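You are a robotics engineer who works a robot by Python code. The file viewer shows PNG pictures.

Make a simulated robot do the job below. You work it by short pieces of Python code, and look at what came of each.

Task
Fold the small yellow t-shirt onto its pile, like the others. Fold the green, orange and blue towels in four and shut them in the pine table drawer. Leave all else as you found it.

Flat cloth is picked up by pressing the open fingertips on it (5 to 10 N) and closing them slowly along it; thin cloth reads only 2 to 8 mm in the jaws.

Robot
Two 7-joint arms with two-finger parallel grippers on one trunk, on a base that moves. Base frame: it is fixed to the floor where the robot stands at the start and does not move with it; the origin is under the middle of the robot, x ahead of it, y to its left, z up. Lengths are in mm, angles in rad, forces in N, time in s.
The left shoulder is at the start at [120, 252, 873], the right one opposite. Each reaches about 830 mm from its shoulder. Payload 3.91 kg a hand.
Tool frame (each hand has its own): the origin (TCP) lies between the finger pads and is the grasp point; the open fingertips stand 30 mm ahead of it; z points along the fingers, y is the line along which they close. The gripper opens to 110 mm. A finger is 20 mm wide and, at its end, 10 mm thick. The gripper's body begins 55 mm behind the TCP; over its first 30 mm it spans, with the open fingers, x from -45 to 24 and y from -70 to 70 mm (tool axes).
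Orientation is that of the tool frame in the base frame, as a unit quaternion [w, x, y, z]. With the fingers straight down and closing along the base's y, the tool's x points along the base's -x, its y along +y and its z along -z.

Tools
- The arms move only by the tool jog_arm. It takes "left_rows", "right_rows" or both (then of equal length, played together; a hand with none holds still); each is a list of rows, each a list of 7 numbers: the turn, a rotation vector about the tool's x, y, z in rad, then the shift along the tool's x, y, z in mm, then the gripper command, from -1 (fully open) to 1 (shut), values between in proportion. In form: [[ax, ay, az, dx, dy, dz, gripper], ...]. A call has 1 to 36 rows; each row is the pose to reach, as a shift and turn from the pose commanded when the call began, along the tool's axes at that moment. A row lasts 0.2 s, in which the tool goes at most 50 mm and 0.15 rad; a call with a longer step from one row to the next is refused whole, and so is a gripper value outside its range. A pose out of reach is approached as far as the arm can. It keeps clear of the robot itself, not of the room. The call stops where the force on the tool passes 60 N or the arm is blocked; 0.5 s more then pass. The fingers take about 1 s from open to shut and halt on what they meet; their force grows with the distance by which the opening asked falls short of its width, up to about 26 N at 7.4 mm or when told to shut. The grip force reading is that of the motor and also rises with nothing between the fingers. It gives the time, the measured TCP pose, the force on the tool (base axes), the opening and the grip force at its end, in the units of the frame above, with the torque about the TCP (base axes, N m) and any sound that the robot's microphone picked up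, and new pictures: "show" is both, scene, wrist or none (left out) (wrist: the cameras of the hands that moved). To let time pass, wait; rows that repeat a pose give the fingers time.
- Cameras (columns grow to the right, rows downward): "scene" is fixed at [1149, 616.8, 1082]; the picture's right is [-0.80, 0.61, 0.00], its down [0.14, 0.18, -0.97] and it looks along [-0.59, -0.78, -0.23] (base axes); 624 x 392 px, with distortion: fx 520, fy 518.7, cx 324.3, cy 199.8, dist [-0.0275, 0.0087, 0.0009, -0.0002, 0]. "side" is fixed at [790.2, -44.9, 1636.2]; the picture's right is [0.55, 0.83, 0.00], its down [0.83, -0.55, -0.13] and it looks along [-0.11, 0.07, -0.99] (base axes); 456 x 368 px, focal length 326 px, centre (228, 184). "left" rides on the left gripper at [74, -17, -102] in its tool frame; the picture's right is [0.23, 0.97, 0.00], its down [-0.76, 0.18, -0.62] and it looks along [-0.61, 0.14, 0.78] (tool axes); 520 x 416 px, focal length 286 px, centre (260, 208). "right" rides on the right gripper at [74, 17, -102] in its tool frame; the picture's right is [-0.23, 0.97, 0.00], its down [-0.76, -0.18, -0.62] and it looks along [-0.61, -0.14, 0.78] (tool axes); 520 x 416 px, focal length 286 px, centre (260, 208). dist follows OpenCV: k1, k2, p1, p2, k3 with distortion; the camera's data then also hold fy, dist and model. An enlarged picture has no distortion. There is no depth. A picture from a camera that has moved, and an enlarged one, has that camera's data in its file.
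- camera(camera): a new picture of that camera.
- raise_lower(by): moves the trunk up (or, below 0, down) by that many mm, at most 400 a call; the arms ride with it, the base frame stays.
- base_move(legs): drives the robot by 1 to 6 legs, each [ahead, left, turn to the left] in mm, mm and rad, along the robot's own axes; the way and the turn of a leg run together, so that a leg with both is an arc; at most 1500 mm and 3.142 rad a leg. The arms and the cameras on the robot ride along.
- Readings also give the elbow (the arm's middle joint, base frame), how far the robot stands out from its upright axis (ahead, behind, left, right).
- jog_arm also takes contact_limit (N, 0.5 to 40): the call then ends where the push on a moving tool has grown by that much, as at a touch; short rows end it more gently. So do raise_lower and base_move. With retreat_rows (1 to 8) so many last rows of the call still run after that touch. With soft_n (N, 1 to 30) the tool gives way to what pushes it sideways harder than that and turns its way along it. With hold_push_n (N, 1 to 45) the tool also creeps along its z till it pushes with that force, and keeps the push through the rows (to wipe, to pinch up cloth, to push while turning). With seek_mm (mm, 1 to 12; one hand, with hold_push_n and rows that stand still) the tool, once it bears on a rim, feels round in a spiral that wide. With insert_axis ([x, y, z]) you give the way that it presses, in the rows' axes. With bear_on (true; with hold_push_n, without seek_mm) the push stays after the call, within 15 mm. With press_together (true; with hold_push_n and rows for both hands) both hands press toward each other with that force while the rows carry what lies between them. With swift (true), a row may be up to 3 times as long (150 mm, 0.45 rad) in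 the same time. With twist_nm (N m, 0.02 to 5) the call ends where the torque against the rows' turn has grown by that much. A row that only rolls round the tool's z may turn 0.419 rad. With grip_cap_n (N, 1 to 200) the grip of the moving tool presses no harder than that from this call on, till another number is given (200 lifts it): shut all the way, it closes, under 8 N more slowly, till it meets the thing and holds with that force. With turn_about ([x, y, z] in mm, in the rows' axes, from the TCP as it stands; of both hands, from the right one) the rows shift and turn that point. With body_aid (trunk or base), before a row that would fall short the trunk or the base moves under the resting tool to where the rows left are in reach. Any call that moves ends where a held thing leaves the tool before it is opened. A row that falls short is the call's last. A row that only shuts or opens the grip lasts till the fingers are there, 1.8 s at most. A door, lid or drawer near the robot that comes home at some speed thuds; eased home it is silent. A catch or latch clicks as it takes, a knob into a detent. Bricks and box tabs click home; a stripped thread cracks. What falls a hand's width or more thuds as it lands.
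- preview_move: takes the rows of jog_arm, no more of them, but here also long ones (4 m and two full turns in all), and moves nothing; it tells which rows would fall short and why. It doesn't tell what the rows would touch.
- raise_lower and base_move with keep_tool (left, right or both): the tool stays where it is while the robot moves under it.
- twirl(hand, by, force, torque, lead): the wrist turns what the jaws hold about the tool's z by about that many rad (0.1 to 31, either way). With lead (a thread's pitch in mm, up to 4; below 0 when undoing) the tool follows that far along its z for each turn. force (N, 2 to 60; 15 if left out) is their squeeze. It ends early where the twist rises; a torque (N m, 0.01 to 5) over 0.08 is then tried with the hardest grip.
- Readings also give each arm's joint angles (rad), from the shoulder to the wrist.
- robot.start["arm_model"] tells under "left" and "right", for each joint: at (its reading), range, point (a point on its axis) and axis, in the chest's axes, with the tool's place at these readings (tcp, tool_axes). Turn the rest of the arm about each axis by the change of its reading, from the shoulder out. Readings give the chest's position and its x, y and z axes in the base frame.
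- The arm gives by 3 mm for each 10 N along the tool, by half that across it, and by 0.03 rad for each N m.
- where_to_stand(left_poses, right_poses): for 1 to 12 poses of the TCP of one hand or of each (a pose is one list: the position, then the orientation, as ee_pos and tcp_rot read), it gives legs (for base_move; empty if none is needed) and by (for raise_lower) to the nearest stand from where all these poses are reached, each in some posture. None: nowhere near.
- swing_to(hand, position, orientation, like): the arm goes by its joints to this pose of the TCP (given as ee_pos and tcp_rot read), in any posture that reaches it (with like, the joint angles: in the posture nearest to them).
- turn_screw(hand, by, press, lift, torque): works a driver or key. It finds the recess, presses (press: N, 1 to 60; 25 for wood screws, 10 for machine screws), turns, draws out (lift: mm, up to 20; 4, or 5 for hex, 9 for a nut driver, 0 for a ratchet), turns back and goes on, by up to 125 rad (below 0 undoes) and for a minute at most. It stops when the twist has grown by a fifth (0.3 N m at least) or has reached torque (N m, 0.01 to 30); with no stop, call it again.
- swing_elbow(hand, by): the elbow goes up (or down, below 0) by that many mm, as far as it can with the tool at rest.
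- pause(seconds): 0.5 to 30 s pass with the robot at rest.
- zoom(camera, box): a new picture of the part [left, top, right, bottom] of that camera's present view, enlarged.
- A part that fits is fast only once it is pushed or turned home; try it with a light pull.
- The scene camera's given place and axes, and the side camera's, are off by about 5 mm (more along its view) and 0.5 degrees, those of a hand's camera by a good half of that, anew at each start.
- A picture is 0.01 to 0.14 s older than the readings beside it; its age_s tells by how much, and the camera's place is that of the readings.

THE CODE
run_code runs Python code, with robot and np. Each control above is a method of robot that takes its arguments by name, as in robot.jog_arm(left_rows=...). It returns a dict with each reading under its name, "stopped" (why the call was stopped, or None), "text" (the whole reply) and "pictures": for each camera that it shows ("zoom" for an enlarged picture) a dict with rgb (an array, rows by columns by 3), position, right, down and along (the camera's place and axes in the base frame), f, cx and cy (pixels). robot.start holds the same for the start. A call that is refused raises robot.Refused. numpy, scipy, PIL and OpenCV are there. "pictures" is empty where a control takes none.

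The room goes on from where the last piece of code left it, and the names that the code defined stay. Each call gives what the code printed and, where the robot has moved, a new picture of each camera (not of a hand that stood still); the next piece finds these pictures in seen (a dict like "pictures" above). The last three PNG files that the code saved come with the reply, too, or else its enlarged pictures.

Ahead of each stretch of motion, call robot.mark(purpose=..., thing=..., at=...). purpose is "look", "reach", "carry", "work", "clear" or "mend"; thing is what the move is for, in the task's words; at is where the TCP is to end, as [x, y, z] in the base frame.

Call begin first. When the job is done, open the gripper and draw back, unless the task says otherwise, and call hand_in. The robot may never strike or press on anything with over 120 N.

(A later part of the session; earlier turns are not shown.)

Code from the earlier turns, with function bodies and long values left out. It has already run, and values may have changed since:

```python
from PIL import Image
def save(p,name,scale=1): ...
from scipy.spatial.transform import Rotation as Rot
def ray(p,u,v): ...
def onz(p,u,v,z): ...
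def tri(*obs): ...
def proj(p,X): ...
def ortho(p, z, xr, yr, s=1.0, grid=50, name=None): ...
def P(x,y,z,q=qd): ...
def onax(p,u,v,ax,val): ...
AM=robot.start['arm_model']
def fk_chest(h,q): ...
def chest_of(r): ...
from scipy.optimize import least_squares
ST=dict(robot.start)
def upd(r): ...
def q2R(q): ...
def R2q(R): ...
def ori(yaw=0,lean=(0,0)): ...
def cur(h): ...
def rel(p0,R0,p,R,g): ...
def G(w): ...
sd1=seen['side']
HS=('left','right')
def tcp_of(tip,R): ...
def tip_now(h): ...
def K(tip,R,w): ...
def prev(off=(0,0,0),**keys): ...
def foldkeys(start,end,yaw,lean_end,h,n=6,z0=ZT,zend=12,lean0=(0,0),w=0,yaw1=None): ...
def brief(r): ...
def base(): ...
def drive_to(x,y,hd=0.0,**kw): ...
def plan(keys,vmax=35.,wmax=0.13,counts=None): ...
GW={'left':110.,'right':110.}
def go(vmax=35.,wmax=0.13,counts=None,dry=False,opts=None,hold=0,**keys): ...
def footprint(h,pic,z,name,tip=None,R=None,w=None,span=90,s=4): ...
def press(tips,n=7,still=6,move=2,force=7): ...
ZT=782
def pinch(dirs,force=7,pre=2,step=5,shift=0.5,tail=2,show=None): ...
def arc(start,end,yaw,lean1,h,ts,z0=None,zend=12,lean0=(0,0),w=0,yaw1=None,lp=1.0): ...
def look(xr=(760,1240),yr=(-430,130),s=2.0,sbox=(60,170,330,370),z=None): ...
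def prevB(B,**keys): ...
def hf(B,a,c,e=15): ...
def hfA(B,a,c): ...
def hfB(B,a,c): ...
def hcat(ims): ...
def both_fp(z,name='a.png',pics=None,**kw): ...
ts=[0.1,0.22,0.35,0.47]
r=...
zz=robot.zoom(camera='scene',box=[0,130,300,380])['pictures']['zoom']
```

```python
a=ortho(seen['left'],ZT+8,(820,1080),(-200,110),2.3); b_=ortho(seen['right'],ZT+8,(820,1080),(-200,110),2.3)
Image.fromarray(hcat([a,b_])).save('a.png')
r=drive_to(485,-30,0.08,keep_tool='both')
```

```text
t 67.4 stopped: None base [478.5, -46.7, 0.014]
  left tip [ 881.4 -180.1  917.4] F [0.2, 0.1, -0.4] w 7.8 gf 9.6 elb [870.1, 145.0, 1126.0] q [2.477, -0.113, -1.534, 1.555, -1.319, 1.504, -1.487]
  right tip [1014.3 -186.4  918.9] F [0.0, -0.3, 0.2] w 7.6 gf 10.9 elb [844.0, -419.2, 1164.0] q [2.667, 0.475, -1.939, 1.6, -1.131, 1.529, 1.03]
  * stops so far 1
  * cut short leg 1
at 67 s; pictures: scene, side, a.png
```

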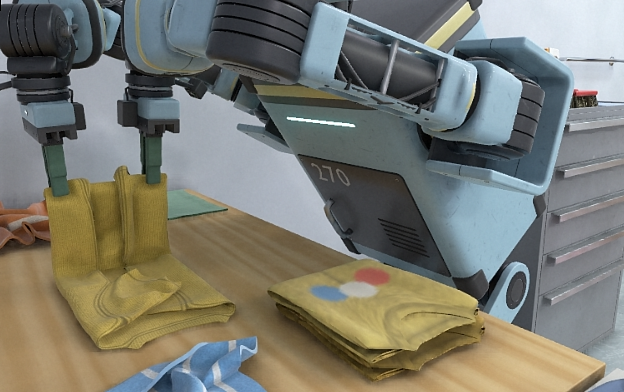

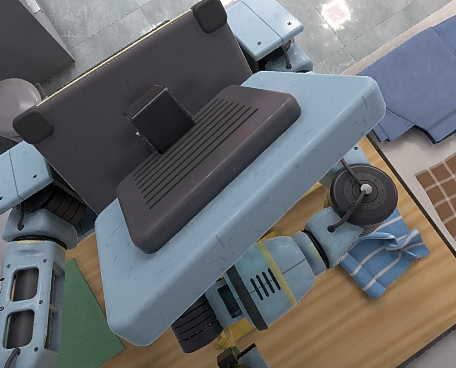

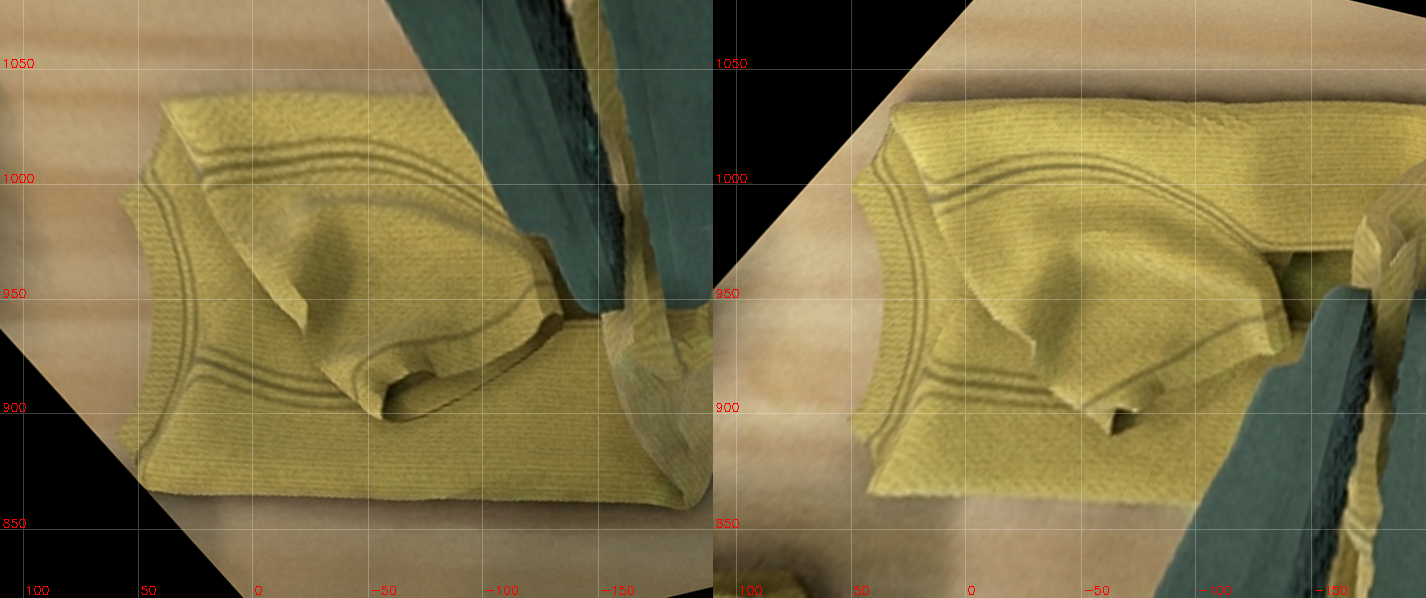

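```python
Lk=[K([884,-110,ZT+122],ori(180,(3,-7)),0),K([885,-55,ZT+88],ori(180,(3,-10)),0),K([885,-25,ZT+55],ori(180,(3,-12)),0),K([885,-14,ZT+28],ori(180,(3,-12)),0)]
Rk=[K([1016,-116,ZT+122],ori(0,(-3,-7)),0),K([1018,-62,ZT+88],ori(0,(-3,-10)),0),K([1018,-32,ZT+55],ori(0,(-3,-12)),0),K([1018,-21,ZT+28],ori(0,(-3,-12)),0)]
print(prev(left=Lk+[K([885,50,ZT+22],ori(180,(3,10)),22)],right=Rk+[K([1018,45,ZT+22],ori(0,(-3,10)),22)]))
r=go(vmax=22,left=Lk,right=Rk)
zz=robot.zoom(camera='scene',box=[20,200,280,380])['pictures']['zoom']; save(zz,'a.png',1.8)
```

```text
every row is in reach
t 70.4 stopped: None base [478.6, -46.7, 0.014]
  left tip [885.2 -14.8 810. ] F [0.1, -0.4, 0.0] w 7.7 gf 10.5 elb [863.1, 338.8, 1050.1] q [2.255, 0.48, -1.663, 2.135, -1.602, 1.278, -1.494]
  right tip [1018.4  -21.3  810.4] F [-0.3, -0.2, 0.1] w 7.6 gf 11.5 elb [885.9, -240.0, 1099.0] q [2.428, -0.073, -1.979, 1.185, -1.189, 1.499, 1.171]
  * left joints allow a turn about the tool's z of [1.396, -4.538]
  * right joints allow a turn about the tool's z of [1.92, -4.189]
  * stops so far 1
at 70 s; pictures: scene, right, left, side, a.png
```

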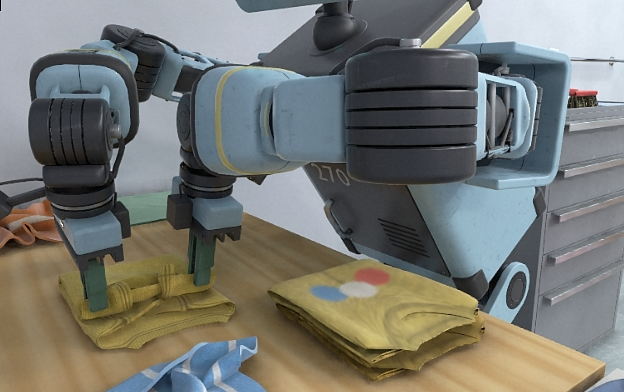

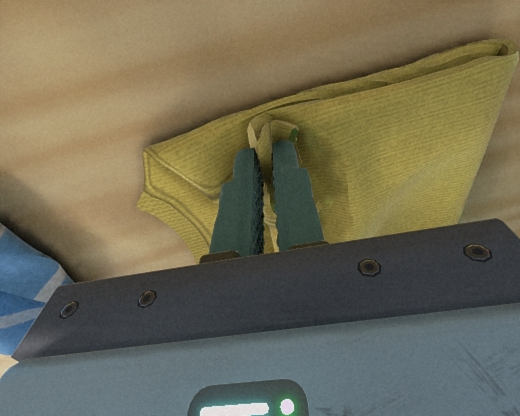

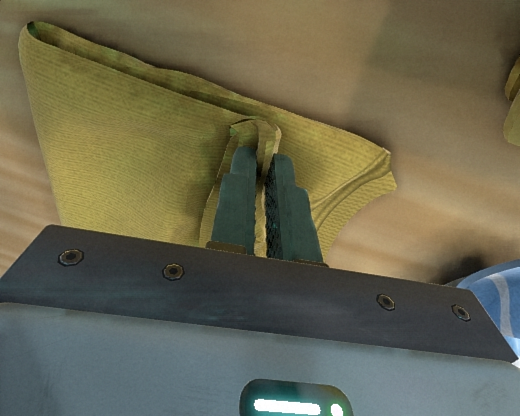

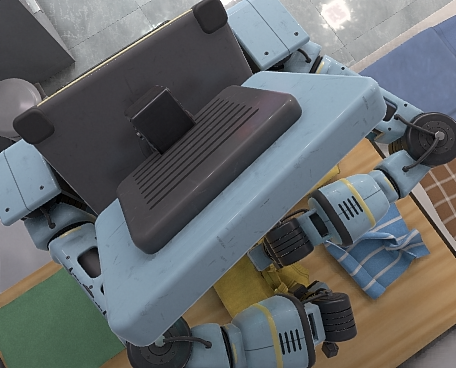

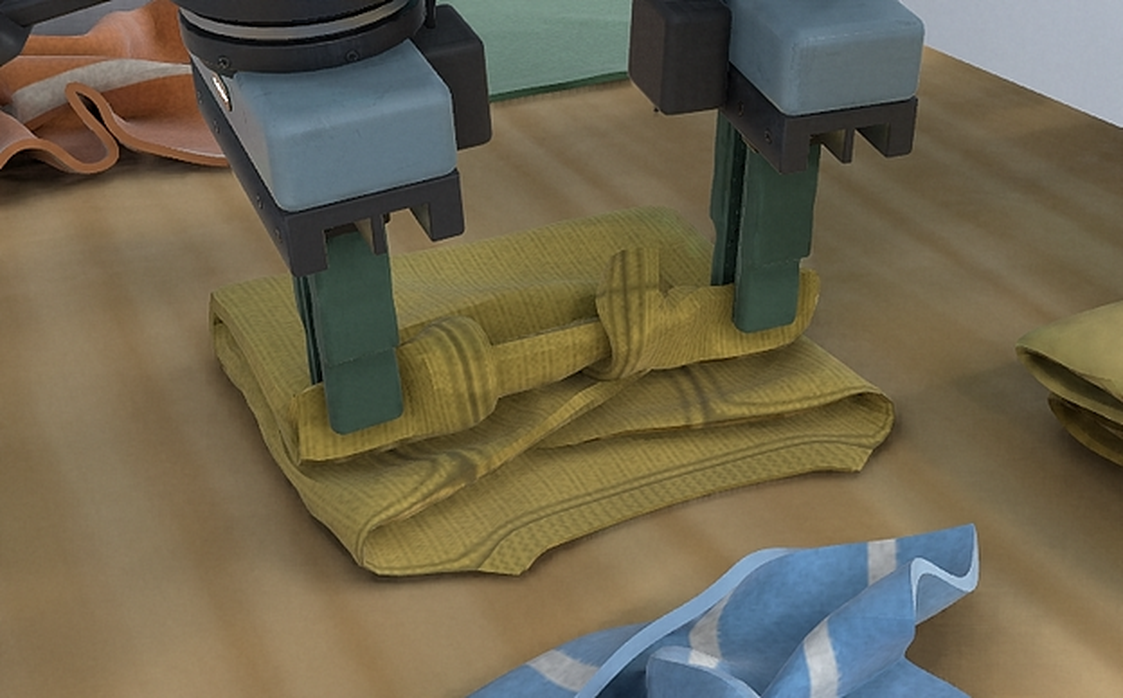

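```python
robot.mark(purpose='work',thing='small yellow t-shirt: let go and smooth the hem',at=[885,55,ZT+110])
r=go(counts=[4,3,3,3],
 left=[K([885,-10,ZT+29],ori(180,(3,5)),26),K([885,20,ZT+26],ori(180,(3,12)),26),K([885,52,ZT+24],ori(180,(3,12)),26),K([885,55,ZT+90],ori(180,(3,5)),30)],
 right=[K([1018,-17,ZT+29],ori(0,(-3,5)),26),K([1018,13,ZT+26],ori(0,(-3,12)),26),K([1018,45,ZT+24],ori(0,(-3,12)),26),K([1018,40,ZT+90],ori(0,(-3,5)),30)])
zz=robot.zoom(camera='scene',box=[20,200,280,380])['pictures']['zoom']; save(zz,'a.png',1.8)
```

```text
t 73.5 stopped: None base [478.5, -46.7, 0.014]
  left tip [884.3  55.4 871.6] F [0.4, 0.1, 0.0] w 28.8 gf 0.0 elb [849.9, 344.0, 1112.0] q [2.463, 0.496, -1.662, 2.124, -1.375, 1.564, -1.548]
  right tip [1017.7   40.4  871.3] F [-0.3, 0.1, -0.2] w 28.6 gf 0.0 elb [882.1, -247.8, 1118.0] q [2.477, -0.044, -1.84, 1.171, -1.093, 1.388, 1.147]
  * left joints allow a turn about the tool's z of [1.396, -4.712]
  * right joints allow a turn about the tool's z of [2.094, -4.189]
  * stops so far 1
at 73 s; pictures: scene, right, left, side, a.png
```

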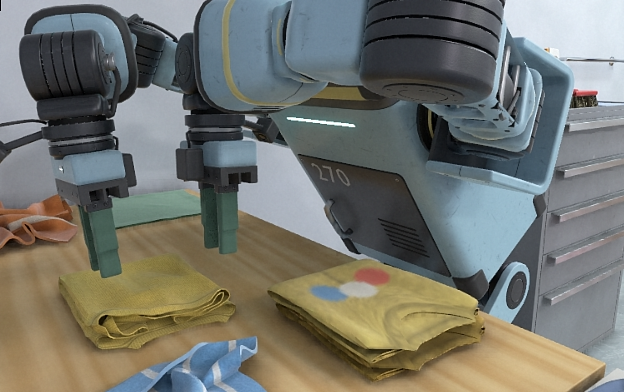

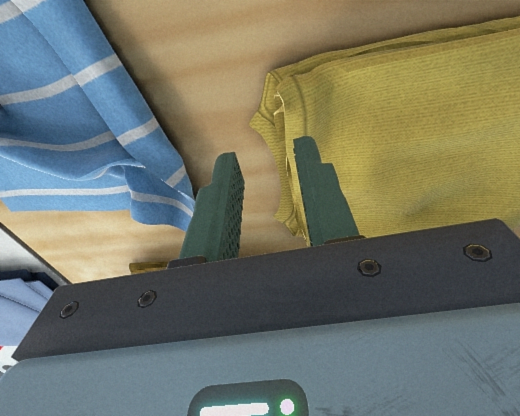

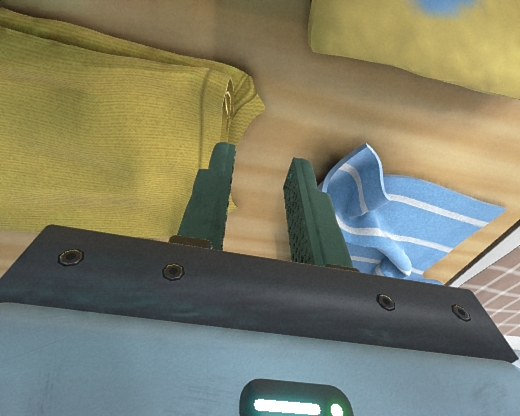

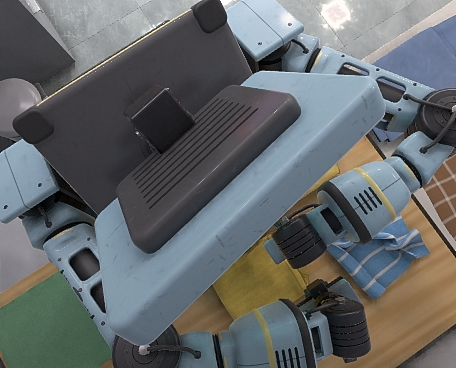

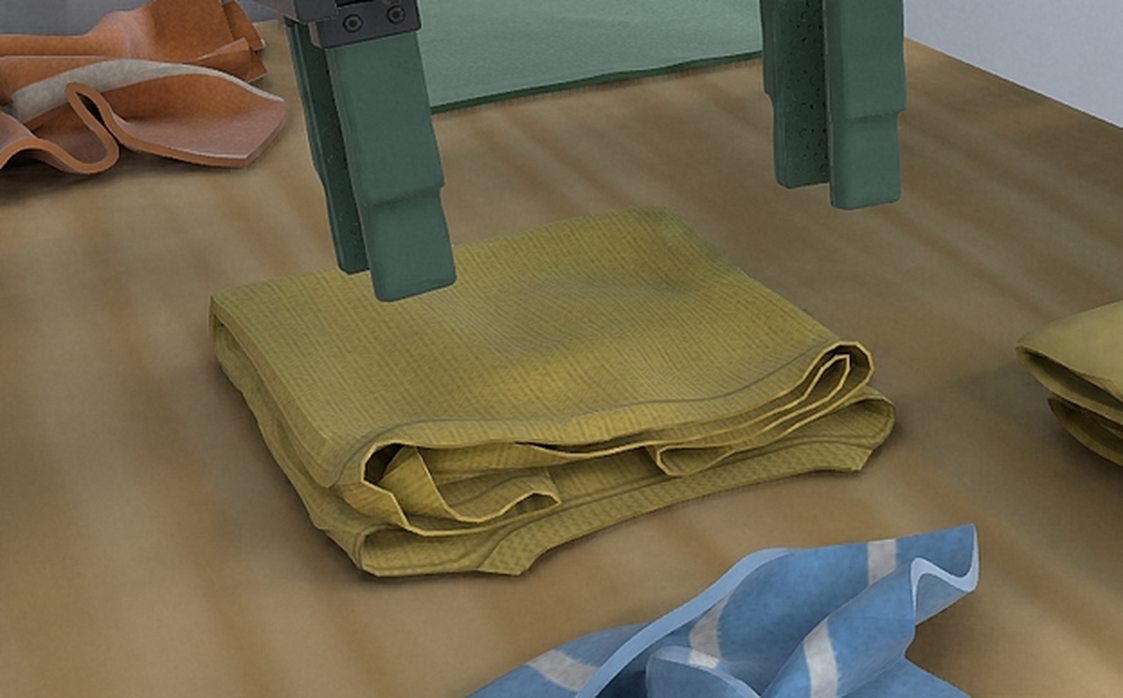

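```python
a=ortho(seen['left'],ZT+18,(820,1080),(-200,110),2.3); b_=ortho(seen['right'],ZT+18,(820,1080),(-200,110),2.3)
Image.fromarray(hcat([a,b_])).save('a.png')
def flat(h,pitch,splay=20):
    """fingers pitched toward +x by pitch deg (0 = down), closing line in the x-z plane, cameras inward, hands splayed outward"""
    R=ori(270,(0,-splay)) if h=='left' else ori(90,(0,splay))
    return Rot.from_rotvec([0,-np.radians(pitch),0])*R
for bx in (120,170,220):
  for pt in (60,75):
    Lk=[K([bx+520,30,900],flat('left',20),60),K([560,-25,810],flat('left',pt),60),K([605,-25,790],flat('left',pt),60),K([610,-25,880],flat('left',40),0),K([650,-25,990],flat('left',0),0)]
    Rk=[K([bx+520,-260,900],flat('right',20),60),K([560,-185,810],flat('right',pt),60),K([605,-185,790],flat('right',pt),60),K([610,-185,880],flat('right',40),0),K([650,-185,990],flat('right',0),0)]
    print(bx,pt,prevB((bx,-65,0),left=Lk,right=Rk))
for bx in (280,320,350):
    Lk=[K([690,255,1000],flat('left',-10),0),K([680,255,970],flat('left',-10),0),K([750,255,930],flat('left',-30),0),K([803,255,845],flat('left',-45),0),K([860,255,900],flat('left',-45),0)]
    Rk=[K([690,95,1000],flat('right',-10),0),K([680,95,970],flat('right',-10),0),K([750,95,930],flat('right',-30),0),K([803,95,845],flat('right',-45),0),K([860,95,900],flat('right',-45),0)]
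    print('pile',bx,prevB((bx,170,0),left=Lk,right=Rk))
```

```text
120 60 left hand would fall short: row 2, 3 (row 2: joint 4, 5 at its end (1 is at the shoulder); short by 25.0 mm and 0.122 rad | right hand would fall short: row 2, 3 (row 2: joint 4 at its end (1 is at the shoulder); short by 71.0 mm and 0.349 rad
120 75 left hand would fall short: row 2, 3, 4 (row 2: joint 4, 5 at its end (1 is at the shoulder); short by 53.0 mm and 0.349 rad | right hand would fall short: row 2, 3, 4 (row 2: joint 4 at its end (1 is at the shoulder); short by 89.0 mm and 0.576 rad
170 60 left hand would fall short: row 2, 3, 4 (row 2: joint 4 at its end (1 is at the shoulder); short by 82.0 mm and 0.332 rad | right hand would fall short: row 2, 3, 4 (row 2: joint 4 at its end (1 is at the shoulder); short by 110.0 mm and 0.436 rad
170 75 left hand would fall short: row 2, 3, 4 (row 2: joint 4 at its end (1 is at the shoulder); short by 100.0 mm and 0.559 rad | right hand would fall short: row 2, 3, 4 (row 2: joint 4 at its end (1 is at the shoulder); short by 125.0 mm and 0.663 rad
220 60 left hand would fall short: row 2, 3, 4, 5 (row 2: joint 4 at its end (1 is at the shoulder); short by 126.0 mm and 0.419 rad | right hand would fall short: row 2, 3, 4, 5 (row 2: joint 4 at its end (1 is at the shoulder); short by 149.0 mm and 0.489 rad
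220 75 left hand would fall short: row 2, 3, 4, 5 (row 2: joint 4 at its end (1 is at the shoulder); short by 141.0 mm and 0.646 rad | right hand would fall short: row 2, 3, 4, 5 (row 2: joint 4 at its end (1 is at the shoulder); short by 164.0 mm and 0.733 rad
pile 280 left hand would fall short: row 5 (row 5: joint 6 at its end (1 is at the shoulder); short by 17.0 mm and 0.0 rad | right hand would fall short: row 5 (row 5: joint 6 at its end (1 is at the shoulder); short by 17.0 mm and 0.0 rad
pile 320 every row is in reach
pile 350 every row is in reach
at 74 s; pictures: scene, side, a.png
```

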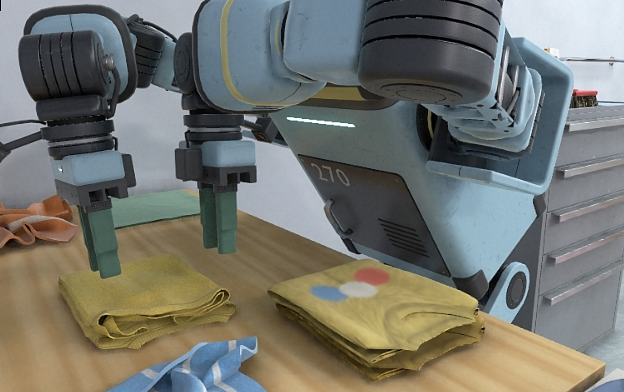

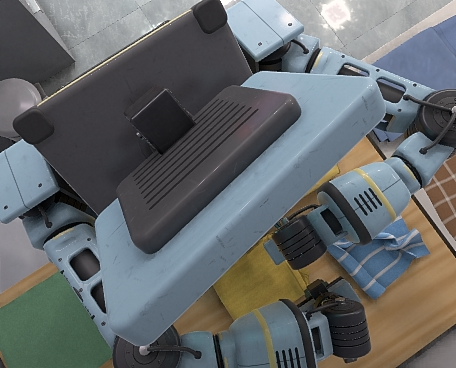

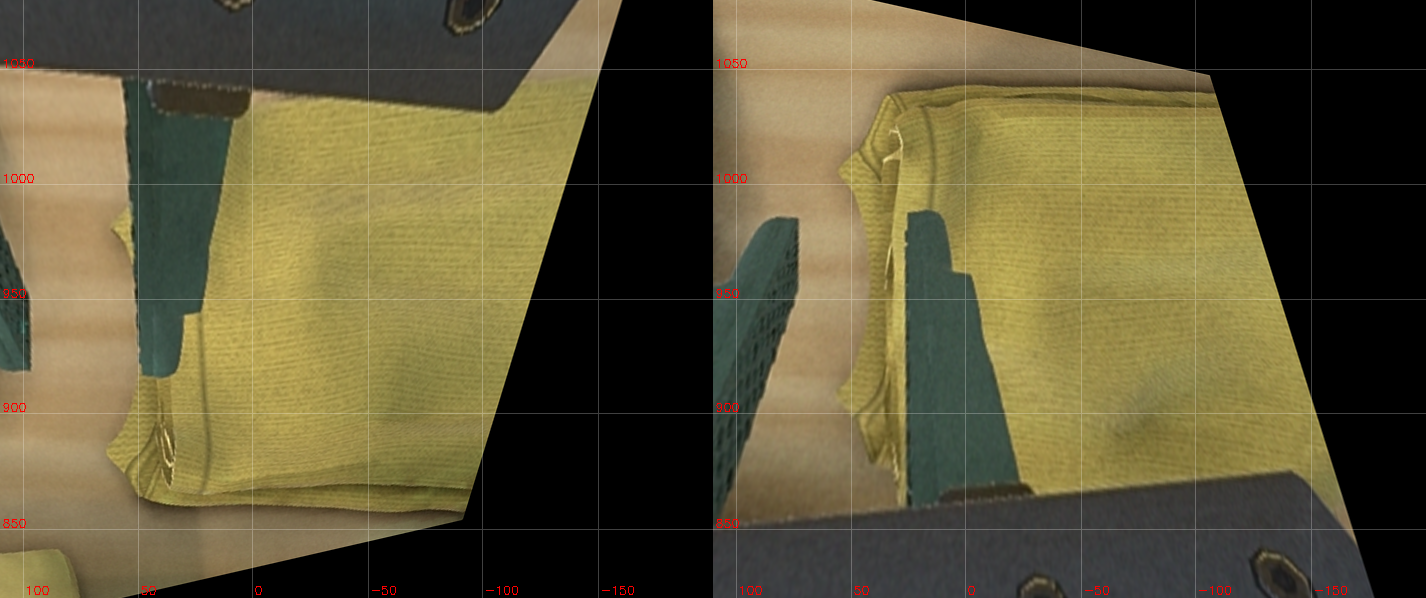

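```python
print('bin',[onz(sd1,45,128,z).round() for z in (0,300,450)],[onz(sd1,78,128,z).round() for z in (0,300,450)])
for bx in (0,40,80):
  for pt,sp in ((60,20),(72,20),(72,15)):
    Lk=[K([bx+520,30,900],flat('left',20,sp),60),K([565,-15,806],flat('left',pt,sp),60),K([605,-15,792],flat('left',pt,sp),60),K([620,-15,880],flat('left',40,sp),0),K([640,-15,990],flat('left',10,sp),0)]
    Rk=[K([bx+520,-260,900],flat('right',20,sp),60),K([565,-175,806],flat('right',pt,sp),60),K([605,-175,792],flat('right',pt,sp),60),K([620,-175,880],flat('right',40,sp),0),K([640,-175,990],flat('right',10,sp),0)]
    print(bx,pt,sp,prevB((bx,-50,0),left=Lk,right=Rk))
z=robot.zoom(camera='side',box=[190,220,330,360])['pictures']['zoom']; ortho(z,ZT+20,(820,1080),(-220,110),2.3,name='a.png');
```

```text
bin [array([-159., -556.,    0.]), array([  15., -463.,  300.]), array([ 102., -416.,  450.])] [array([ -64., -413.,    0.]), array([  92., -346.,  300.]), array([ 171., -312.,  450.])]
0 60 20 left hand would fall short: row 2, 3 (row 2: joint 5 at its end (1 is at the shoulder); short by 10.0 mm and 0.052 rad | right hand would fall short: row 2 (row 2: joint 5 at its end (1 is at the shoulder); short by 9.0 mm and 0.052 rad
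0 72 20 left hand would fall short: row 2, 3, 4 (row 2: joint 5 at its end (1 is at the shoulder); short by 32.0 mm and 0.244 rad | right hand would fall short: row 2, 3, 4 (row 2: joint 5 at its end (1 is at the shoulder); short by 38.0 mm and 0.262 rad
0 72 15 left hand would fall short: row 2, 3, 4 (row 2: joint 5 at its end (1 is at the shoulder); short by 27.0 mm and 0.209 rad | right hand would fall short: row 2, 3, 4 (row 2: joint 5 at its end (1 is at the shoulder); short by 38.0 mm and 0.262 rad
40 60 20 left hand would fall short: row 2, 3 (row 2: joint 5 at its end (1 is at the shoulder); short by 12.0 mm and 0.07 rad | right hand would fall short: row 2, 3 (row 2: joint 5 at its end (1 is at the shoulder); short by 16.0 mm and 0.087 rad
40 72 20 left hand would fall short: row 2, 3, 4 (row 2: joint 5 at its end (1 is at the shoulder); short by 34.0 mm and 0.262 rad | right hand would fall short: row 2, 3, 4 (row 2: joint 5 at its end (1 is at the shoulder); short by 39.0 mm and 0.262 rad
40 72 15 left hand would fall short: row 2, 3, 4 (row 2: joint 5 at its end (1 is at the shoulder); short by 25.0 mm and 0.192 rad | right hand would fall short: row 2, 3, 4 (row 2: joint 5 at its end (1 is at the shoulder); short by 41.0 mm and 0.262 rad
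80 60 20 left hand would fall short: row 2, 3 (row 2: joint 5 at its end (1 is at the shoulder); short by 16.0 mm and 0.087 rad | right hand would fall short: row 2, 3 (row 2: joint 4, 5 at its end (1 is at the shoulder); short by 21.0 mm and 0.105 rad
80 72 20 left hand would fall short: row 2, 3, 4 (row 2: joint 5 at its end (1 is at the shoulder); short by 38.0 mm and 0.279 rad | right hand would fall short: row 2, 3, 4 (row 2: joint 4, 5 at its end (1 is at the shoulder); short by 47.0 mm and 0.314 rad
80 72 15 left hand would fall short: row 2, 3, 4 (row 2: joint 3, 5 at its end (1 is at the shoulder); short by 10.0 mm and 0.07 rad | right hand would fall short: row 2, 3, 4 (row 2: joint 4 at its end (1 is at the shoulder); short by 54.0 mm and 0.367 rad
at 74 s; pictures: scene, side, a.png
```

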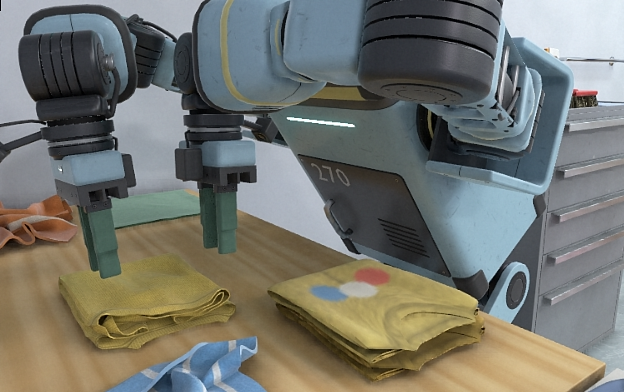

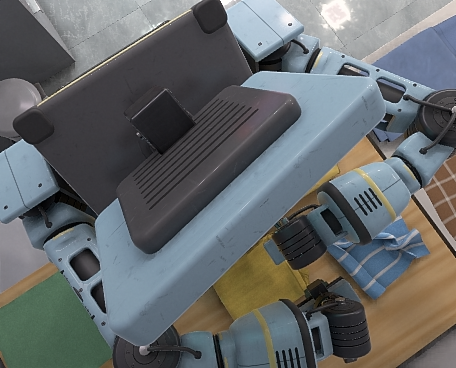

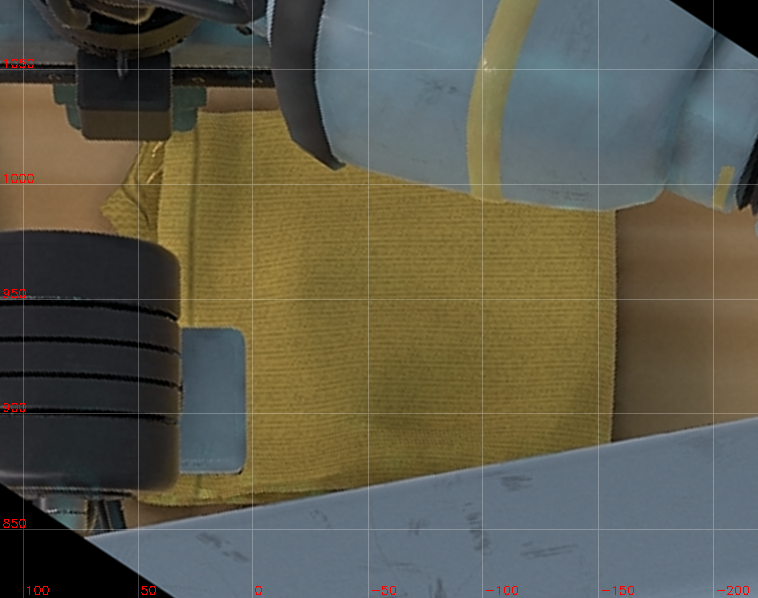

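```python
def chest_at(B,dz=0):
    """chest pose for base B and trunk dz from the +150 setting (interpolated from the two readings)"""
    f=dz/150.; x=69.3+f*(69.3-108.0); z=1039.2+f*152.8; a=0.5974+f*(0.5974-0.7446)
    Rz=Rot.from_rotvec([0,0,B[2]]); C=(Rz*Rot.from_rotvec([0,a,0])).as_matrix()
    return np.array([B[0],B[1],0])+Rz.apply([x,0,z]),C
def ik(h,p,R,B,dz=0,q0=None,elb_z=None):
    c,C=chest_at(B,dz); rg=np.array(AM[h]['range']); q0=np.clip(np.array(q0 if q0 is not None else ST[h+'_joint angles']),rg[:,0]+1e-3,rg[:,1]-1e-3)
    def res(q):
        pp,RR,pts,_=fk_chest(h,q); e=list(c+C@pp-p)+list(200*(Rot.from_matrix(C@RR)*R.inv()).as_rotvec())
        if elb_z is not None: e.append(0.1*((c+C@pts[3])[2]-elb_z))
        return np.array(e+list(0.3*(q-q0)))
    s=least_squares(res,q0,bounds=(rg[:,0],rg[:,1])); pp,RR,pts,_=fk_chest(h,s.x)
    return s.x,np.linalg.norm(res(s.x)[:6]),(pts@C.T+c)
for bx in (60,120):
  for sp in (20,35):
    for ez in (1050,950,880,820):
        k=K([605,-15,792],flat('left',72,sp),60)
        q,e,pts=ik('left',k[0],k[1],(bx,-70,0),0,q0=[2.0,0.8,-1.6,2.0,-2.3,1.0,0.5],elb_z=ez)
        print(bx,sp,ez,q.round(2),round(e,1),pts[3].round())
```

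```text
60 20 1050 [ 2.62 -0.04 -2.57  2.22 -2.86  1.42  1.15] 40.1 [ 455.  151. 1150.]
60 20 950 [ 2.61 -0.05 -2.57  2.22 -2.86  1.42  1.15] 40.2 [ 456.  150. 1149.]
60 20 880 [ 2.61 -0.05 -2.57  2.21 -2.86  1.43  1.15] 40.3 [ 456.  150. 1147.]
60 20 820 [ 0.44 -0.4  -0.13  2.22 -2.86  0.92 -2.11] 19.3 [128.  48. 722.]
60 35 1050 [ 0.92  0.59 -0.71  2.18 -2.86  0.71 -0.96] 10.3 [257. 350. 762.]
60 35 950 [ 0.86  0.54 -0.66  2.19 -2.86  0.72 -1.03] 6.8 [247. 337. 749.]
60 35 880 [ 0.83  0.5  -0.63  2.19 -2.86  0.73 -1.07] 4.5 [240. 327. 742.]
60 35 820 [ 0.81  0.47 -0.6   2.19 -2.86  0.74 -1.11] 2.6 [234. 319. 736.]
120 20 1050 [ 2.6  -0.13 -2.57  2.38 -2.86  1.64  1.25] 32.4 [ 515.  123. 1141.]
120 20 950 [ 2.59 -0.13 -2.57  2.38 -2.86  1.65  1.25] 32.5 [ 515.  122. 1139.]
120 20 880 [ 2.58 -0.13 -2.57  2.38 -2.86  1.65  1.25] 32.6 [ 516.  122. 1137.]
120 20 820 [ 2.58 -0.13 -2.57  2.37 -2.86  1.66  1.25] 32.7 [ 516.  122. 1136.]
120 35 1050 [ 0.6   0.43 -0.51  2.36 -2.86  0.79 -1.24] 7.6 [231. 307. 719.]
120 35 950 [ 0.57  0.38 -0.49  2.36 -2.86  0.8  -1.29] 4.9 [223. 293. 713.]
120 35 880 [ 0.55  0.35 -0.47  2.36 -2.86  0.81 -1.33] 3.2 [218. 285. 710.]
120 35 820 [ 0.54  0.33 -0.46  2.36 -2.86  0.82 -1.35] 2.0 [214. 278. 708.]
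at 74 s; pictures: none, as the robot has not moved
```

```python
for dz in (0,-100,-180):
 for bx in (30,90):
  for pt,sp in ((55,20),(65,20),(72,20)):
    out=[]
    for ez in (1100,1000,900,800):
        k=K([605,-15,792],flat('left',pt,sp),60)
        q,e,pts=ik('left',k[0],k[1],(bx,-70,0),dz,q0=[1.9,0.8,-1.5,2.0,-2.3,1.0,0.0],elb_z=ez)
        out.append(f"e{e:.0f} z{pts[3][2]:.0f} q4 {q[3]:.2f} q5 {q[4]:.2f} q6 {q[5]:.2f}")
    print(dz,bx,pt,sp,' | '.join(out))
```

```text
0 30 55 20 e5 z1072 q4 2.13 q5 -2.86 q6 0.99 | e2 z996 q4 2.13 q5 -2.86 q6 1.06 | e1 z903 q4 2.13 q5 -2.86 q6 1.15 | e4 z830 q4 2.13 q5 -2.86 q6 1.23
0 30 65 20 e33 z1137 q4 2.14 q5 -2.86 q6 1.13 | e33 z1003 q4 2.14 q5 -2.86 q6 1.12 | e33 z887 q4 2.14 q5 -2.86 q6 1.11 | e32 z757 q4 2.14 q5 -2.86 q6 1.10
0 30 72 20 e43 z1151 q4 2.13 q5 -2.86 q6 1.31 | e19 z722 q4 2.13 q5 -2.86 q6 0.93 | e19 z721 q4 2.13 q5 -2.86 q6 0.93 | e19 z721 q4 2.13 q5 -2.86 q6 0.93
0 90 55 20 e10 z1078 q4 2.32 q5 -2.86 q6 1.17 | e9 z1003 q4 2.32 q5 -2.86 q6 1.23 | e11 z928 q4 2.32 q5 -2.86 q6 1.28 | e13 z864 q4 2.32 q5 -2.86 q6 1.32
0 90 65 20 e29 z1168 q4 2.32 q5 -2.86 q6 1.35 | e29 z1166 q4 2.31 q5 -2.86 q6 1.36 | e29 z1164 q4 2.31 q5 -2.86 q6 1.37 | e31 z723 q4 2.32 q5 -2.86 q6 1.09
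0 90 72 20 e37 z1148 q4 2.30 q5 -2.86 q6 1.52 | e37 z1146 q4 2.30 q5 -2.86 q6 1.53 | e37 z1144 q4 2.30 q5 -2.86 q6 1.54 | e19 z726 q4 2.30 q5 -2.86 q6 0.91
-100 30 55 20 e0 z1100 q4 2.29 q5 -2.66 q6 0.89 | e0 z1000 q4 2.29 q5 -2.58 q6 1.09 | e0 z900 q4 2.29 q5 -2.59 q6 1.27 | e0 z800 q4 2.29 q5 -2.65 q6 1.45
-100 30 65 20 e4 z1078 q4 2.34 q5 -2.86 q6 1.11 | e1 z999 q4 2.34 q5 -2.86 q6 1.19 | e1 z902 q4 2.34 q5 -2.86 q6 1.28 | e4 z820 q4 2.34 q5 -2.86 q6 1.36
-100 30 72 20 e20 z1098 q4 2.34 q5 -2.86 q6 1.23 | e21 z1028 q4 2.34 q5 -2.86 q6 1.27 | e22 z949 q4 2.34 q5 -2.86 q6 1.29 | e24 z871 q4 2.34 q5 -2.86 q6 1.31
-100 90 55 20 e0 z1100 q4 2.48 q5 -2.65 q6 1.08 | e0 z1000 q4 2.48 q5 -2.61 q6 1.27 | e0 z900 q4 2.48 q5 -2.62 q6 1.44 | e0 z800 q4 2.48 q5 -2.69 q6 1.60
-100 90 65 20 e3 z1096 q4 2.51 q5 -2.86 q6 1.29 | e3 z1002 q4 2.51 q5 -2.86 q6 1.39 | e5 z917 q4 2.51 q5 -2.86 q6 1.46 | e8 z849 q4 2.51 q5 -2.86 q6 1.52
-100 90 72 20 e14 z1122 q4 2.51 q5 -2.86 q6 1.43 | e16 z1090 q4 2.51 q5 -2.86 q6 1.46 | e20 z1019 q4 2.51 q5 -2.86 q6 1.49 | e24 z947 q4 2.51 q5 -2.86 q6 1.51
-180 30 55 20 e1 z1000 q4 2.33 q5 -2.29 q6 1.03 | e0 z1000 q4 2.33 q5 -2.29 q6 1.03 | e0 z900 q4 2.33 q5 -2.31 q6 1.29 | e0 z800 q4 2.33 q5 -2.39 q6 1.54
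-180 30 65 20 e1 z1001 q4 2.40 q5 -2.58 q6 1.13 | e0 z1000 q4 2.40 q5 -2.58 q6 1.13 | e0 z900 q4 2.40 q5 -2.58 q6 1.32 | e0 z800 q4 2.40 q5 -2.63 q6 1.49
-180 30 72 20 e0 z1003 q4 2.44 q5 -2.78 q6 1.22 | e0 z1000 q4 2.44 q5 -2.78 q6 1.22 | e0 z900 q4 2.44 q5 -2.78 q6 1.35 | e0 z800 q4 2.44 q5 -2.82 q6 1.47
-180 90 55 20 e1 z1002 q4 2.51 q5 -2.27 q6 1.19 | e0 z1000 q4 2.51 q5 -2.27 q6 1.19 | e0 z900 q4 2.51 q5 -2.29 q6 1.46 | e0 z800 q4 2.51 q5 -2.38 q6 1.72
-180 90 65 20 e18 z1007 q4 2.51 q5 -2.45 q6 1.28 | e18 z1000 q4 2.51 q5 -2.45 q6 1.29 | e18 z900 q4 2.51 q5 -2.49 q6 1.51 | e18 z800 q4 2.51 q5 -2.57 q6 1.71
-180 90 72 20 e29 z1012 q4 2.51 q5 -2.61 q6 1.37 | e29 z1000 q4 2.51 q5 -2.61 q6 1.39 | e29 z900 q4 2.51 q5 -2.66 q6 1.56 | e29 z800 q4 2.51 q5 -2.76 q6 1.70
at 74 s; pictures: none, as the robot has not moved
```

```python
robot.mark(purpose='reach',thing='small yellow t-shirt: folded bundle',at=[920,-48,ZT+40])
r=go(left=[K([912,-30,ZT+75],ori(180),95),K([920,-48,ZT+18],ori(180),100)],right=[K([1020,-200,ZT+125],ori(55),50),K([985,-260,ZT+150],ori(90),70)],wmax=0.145,vmax=40)
if r and not r['stopped']:
    p0,R0=cur('left'); r=brief(robot.jog_arm(left_rows=[[0,0,0,0,0,0,G(100)]]*5,hold_push_n=6,bear_on=True))
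zz=robot.zoom(camera='scene',box=[20,200,280,380])['pictures']['zoom']; save(zz,'a.png',1.8)
```

```text
t 76.8 stopped: None base [478.6, -46.7, 0.014]
  left tip [921.6 -48.1 799.4] F [0.1, 0.0, 0.4] w 98.8 gf 0.1 elb [886.2, 255.0, 1061.8] q [2.292, 0.218, -1.723, 1.801, -1.484, 1.424, -1.587]
  right tip [ 985.1 -260.3  932.5] F [-0.2, -0.2, 0.2] w 69.4 gf 0.1 elb [803.1, -507.9, 1128.0] q [2.597, 0.789, -1.751, 1.822, -1.25, 1.621, -0.539]
  * left joints allow a turn about the tool's z of [1.396, -5.061]
  * right joints allow a turn about the tool's z of [3.665, -2.443]
  * stops so far 1
t 78.1 stopped: None base [478.6, -46.8, 0.014]
  left tip [921.2 -48.1 791.1] F [0.1, 0.0, 3.5] w 98.8 gf 0.0 elb [887.0, 254.9, 1057.1] q [2.278, 0.216, -1.731, 1.803, -1.501, 1.412, -1.583]
  right tip [ 985.1 -260.   932.3] F [-0.2, -0.2, 0.0] w 69.4 gf 0.1 elb [803.0, -508.0, 1127.0] q [2.597, 0.787, -1.751, 1.822, -1.25, 1.621, -0.538]
  * left_mean force [0.16, 0.13, 1.28]
  * left_still pressing with 6
  * right_mean force [-0.23, -0.27, 0.17]
  * left joints allow a turn about the tool's z of [1.396, -5.061]
  * stops so far 1
at 78 s; pictures: scene, right, left, side, a.png
```

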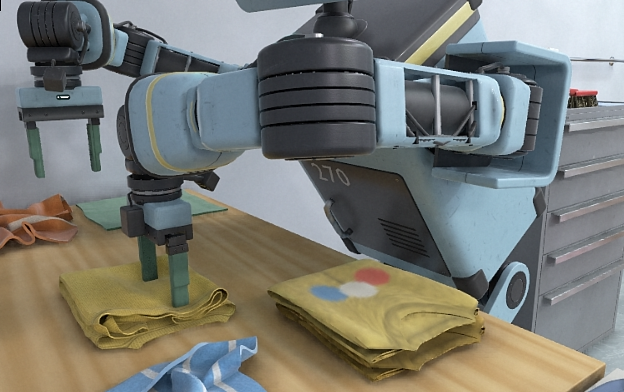

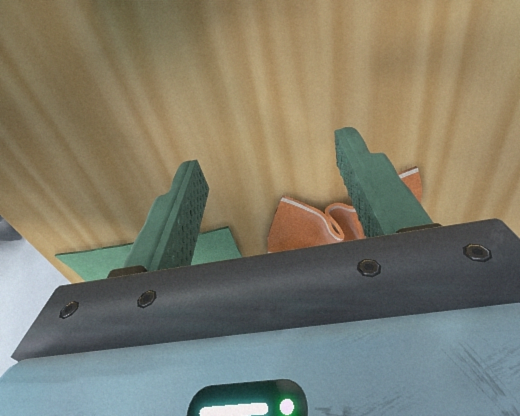

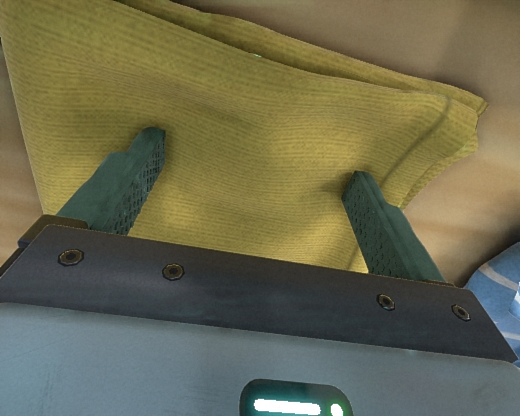

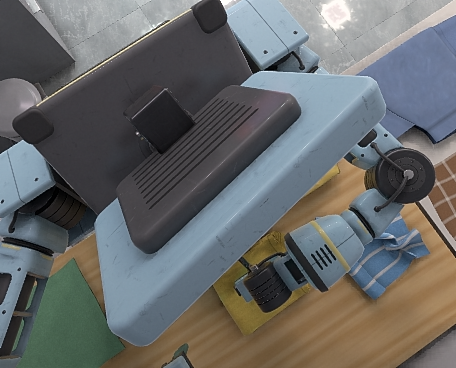

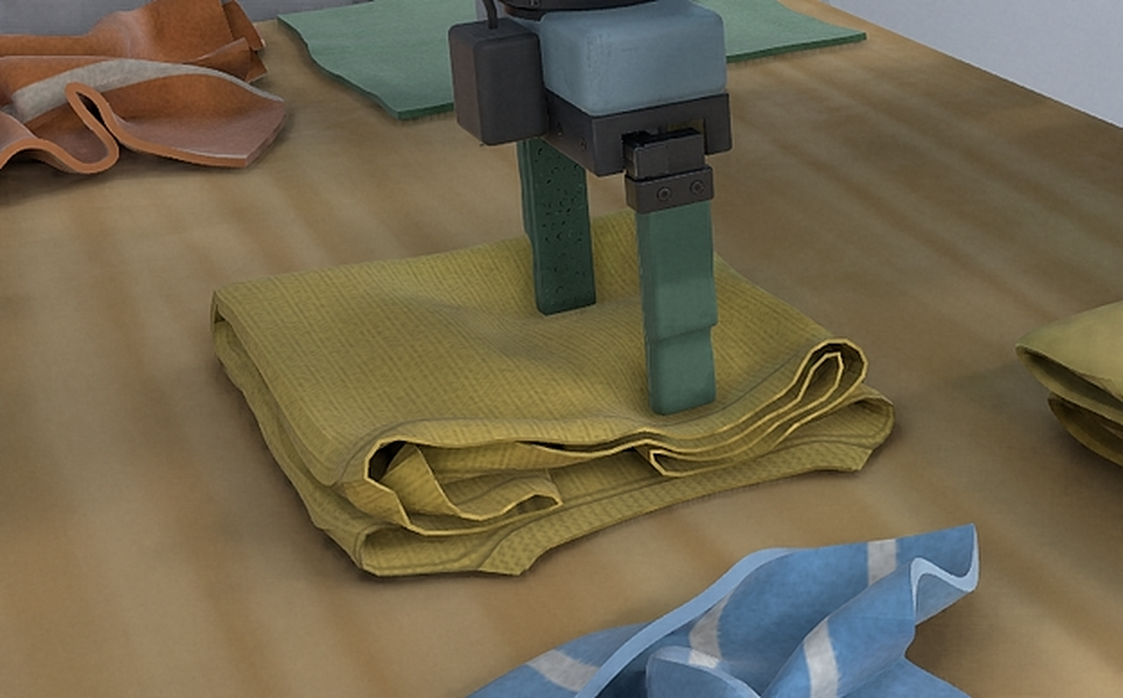

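```python
def slide(h,d,force=6,v=15,bear=True,rot=0.0):
    p0,R0=cur(h); d=np.array([d[0],d[1],0.]); n=max(2,int(np.ceil(np.linalg.norm(d)/v)),int(np.ceil(abs(rot)/0.1)))
    rows=[rel(p0,R0,p0+d*(i+1)/n,Rot.from_rotvec([0,0,rot*(i+1)/n])*R0,G(GW[h])) for i in range(n)]
    return brief(robot.jog_arm(**{h+'_rows':rows},hold_push_n=force,**({'bear_on':True} if bear else {})))
robot.mark(purpose='carry',thing='small yellow t-shirt: slide to the table edge',at=[629,-76,ZT+39])
r=slide('left',(-50,-28))
zz=robot.zoom(camera='scene',box=[40,200,300,380])['pictures']['zoom']; save(zz,'a.png',1.8)
```

```text
t 79.4 stopped: None base [478.6, -46.8, 0.014]
  left tip [872.2 -75.7 790. ] F [1.8, 1.1, 4.8] w 98.7 gf 0.1 elb [889.1, 229.0, 1056.9] q [2.276, 0.14, -1.721, 1.895, -1.518, 1.41, -1.408]
  right tip [ 985.1 -259.9  932.3] F [-0.1, -0.2, 0.2] w 69.4 gf 0.1 elb [803.0, -508.0, 1127.0] q [2.597, 0.787, -1.751, 1.822, -1.25, 1.621, -0.538]
  * left_still pressing with 6
  * left joints allow a turn about the tool's z of [1.571, -4.363]
  * stops so far 1
at 79 s; pictures: scene, left, side, a.png
```

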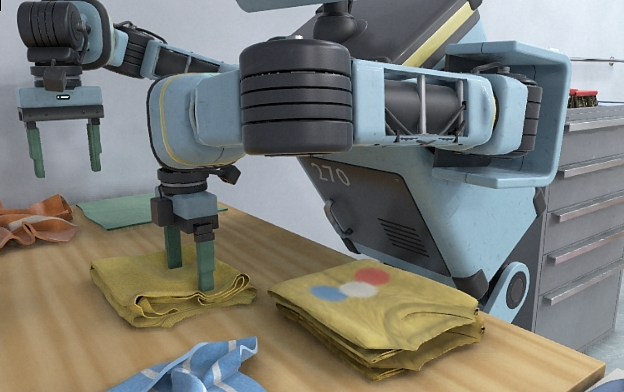

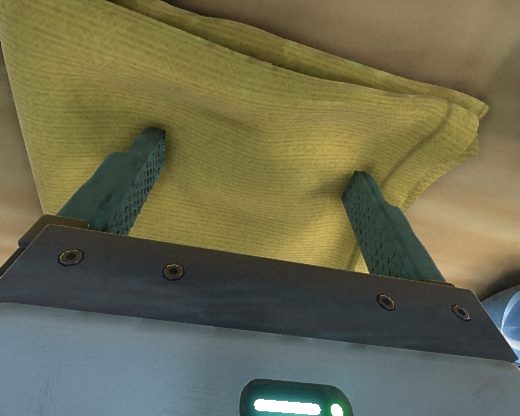

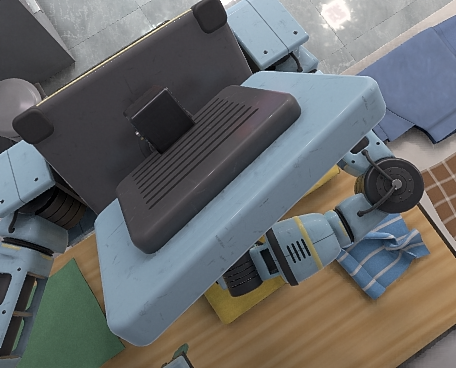

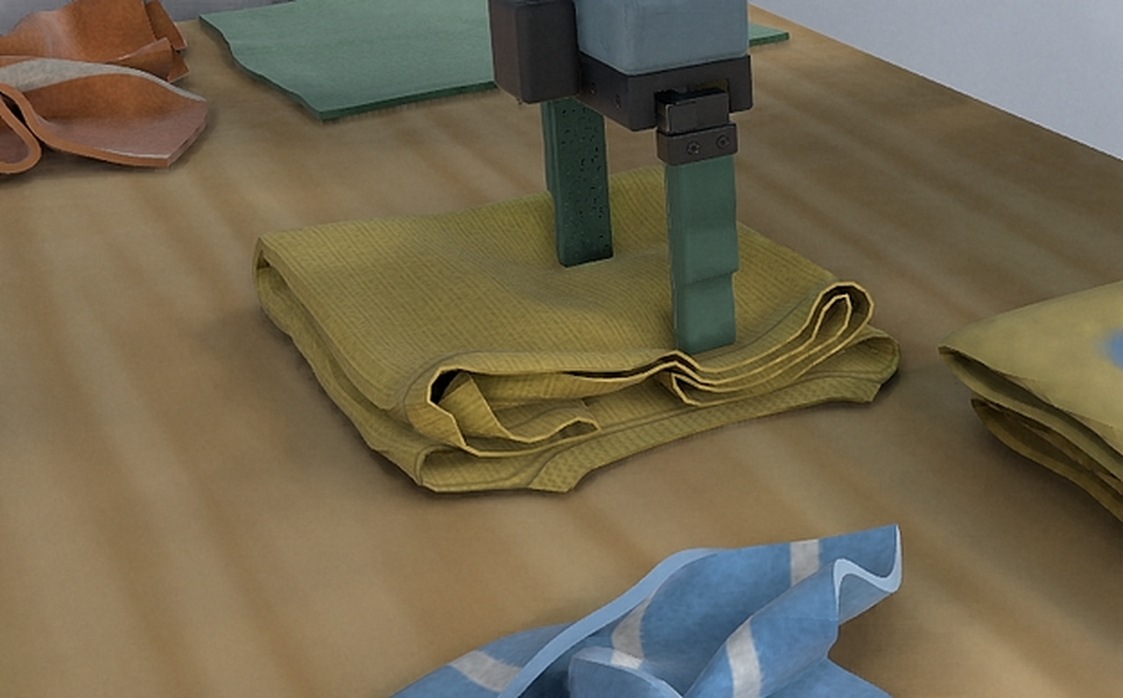

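```python
b=base(); r=drive_to(b[0]-240,b[1],b[2])
zz=robot.zoom(camera='scene',box=[170,180,400,330])['pictures']['zoom']; save(zz,'a.png',1.8)
z=robot.zoom(camera='side',box=[100,140,260,300])['pictures']['zoom']; ortho(z,ZT+12,(520,820),(-240,110),2.6,name='b.png');
```

```text
t 81.5 stopped: None base [238.4, -48.5, 0.018]
  left tip [629.6 -75.5 789.9] F [0.0, 0.1, 4.3] w 98.8 gf 0.1 elb [647.9, 229.0, 1056.9] q [2.274, 0.138, -1.719, 1.897, -1.515, 1.408, -1.408]
  right tip [ 745.  -259.1  932.4] F [-0.3, -0.1, -0.1] w 69.4 gf 0.1 elb [565.0, -508.0, 1126.9] q [2.597, 0.787, -1.751, 1.822, -1.25, 1.621, -0.538]
  * stops so far 1
at 82 s; pictures: scene, right, left, side, a.png, b.png
```

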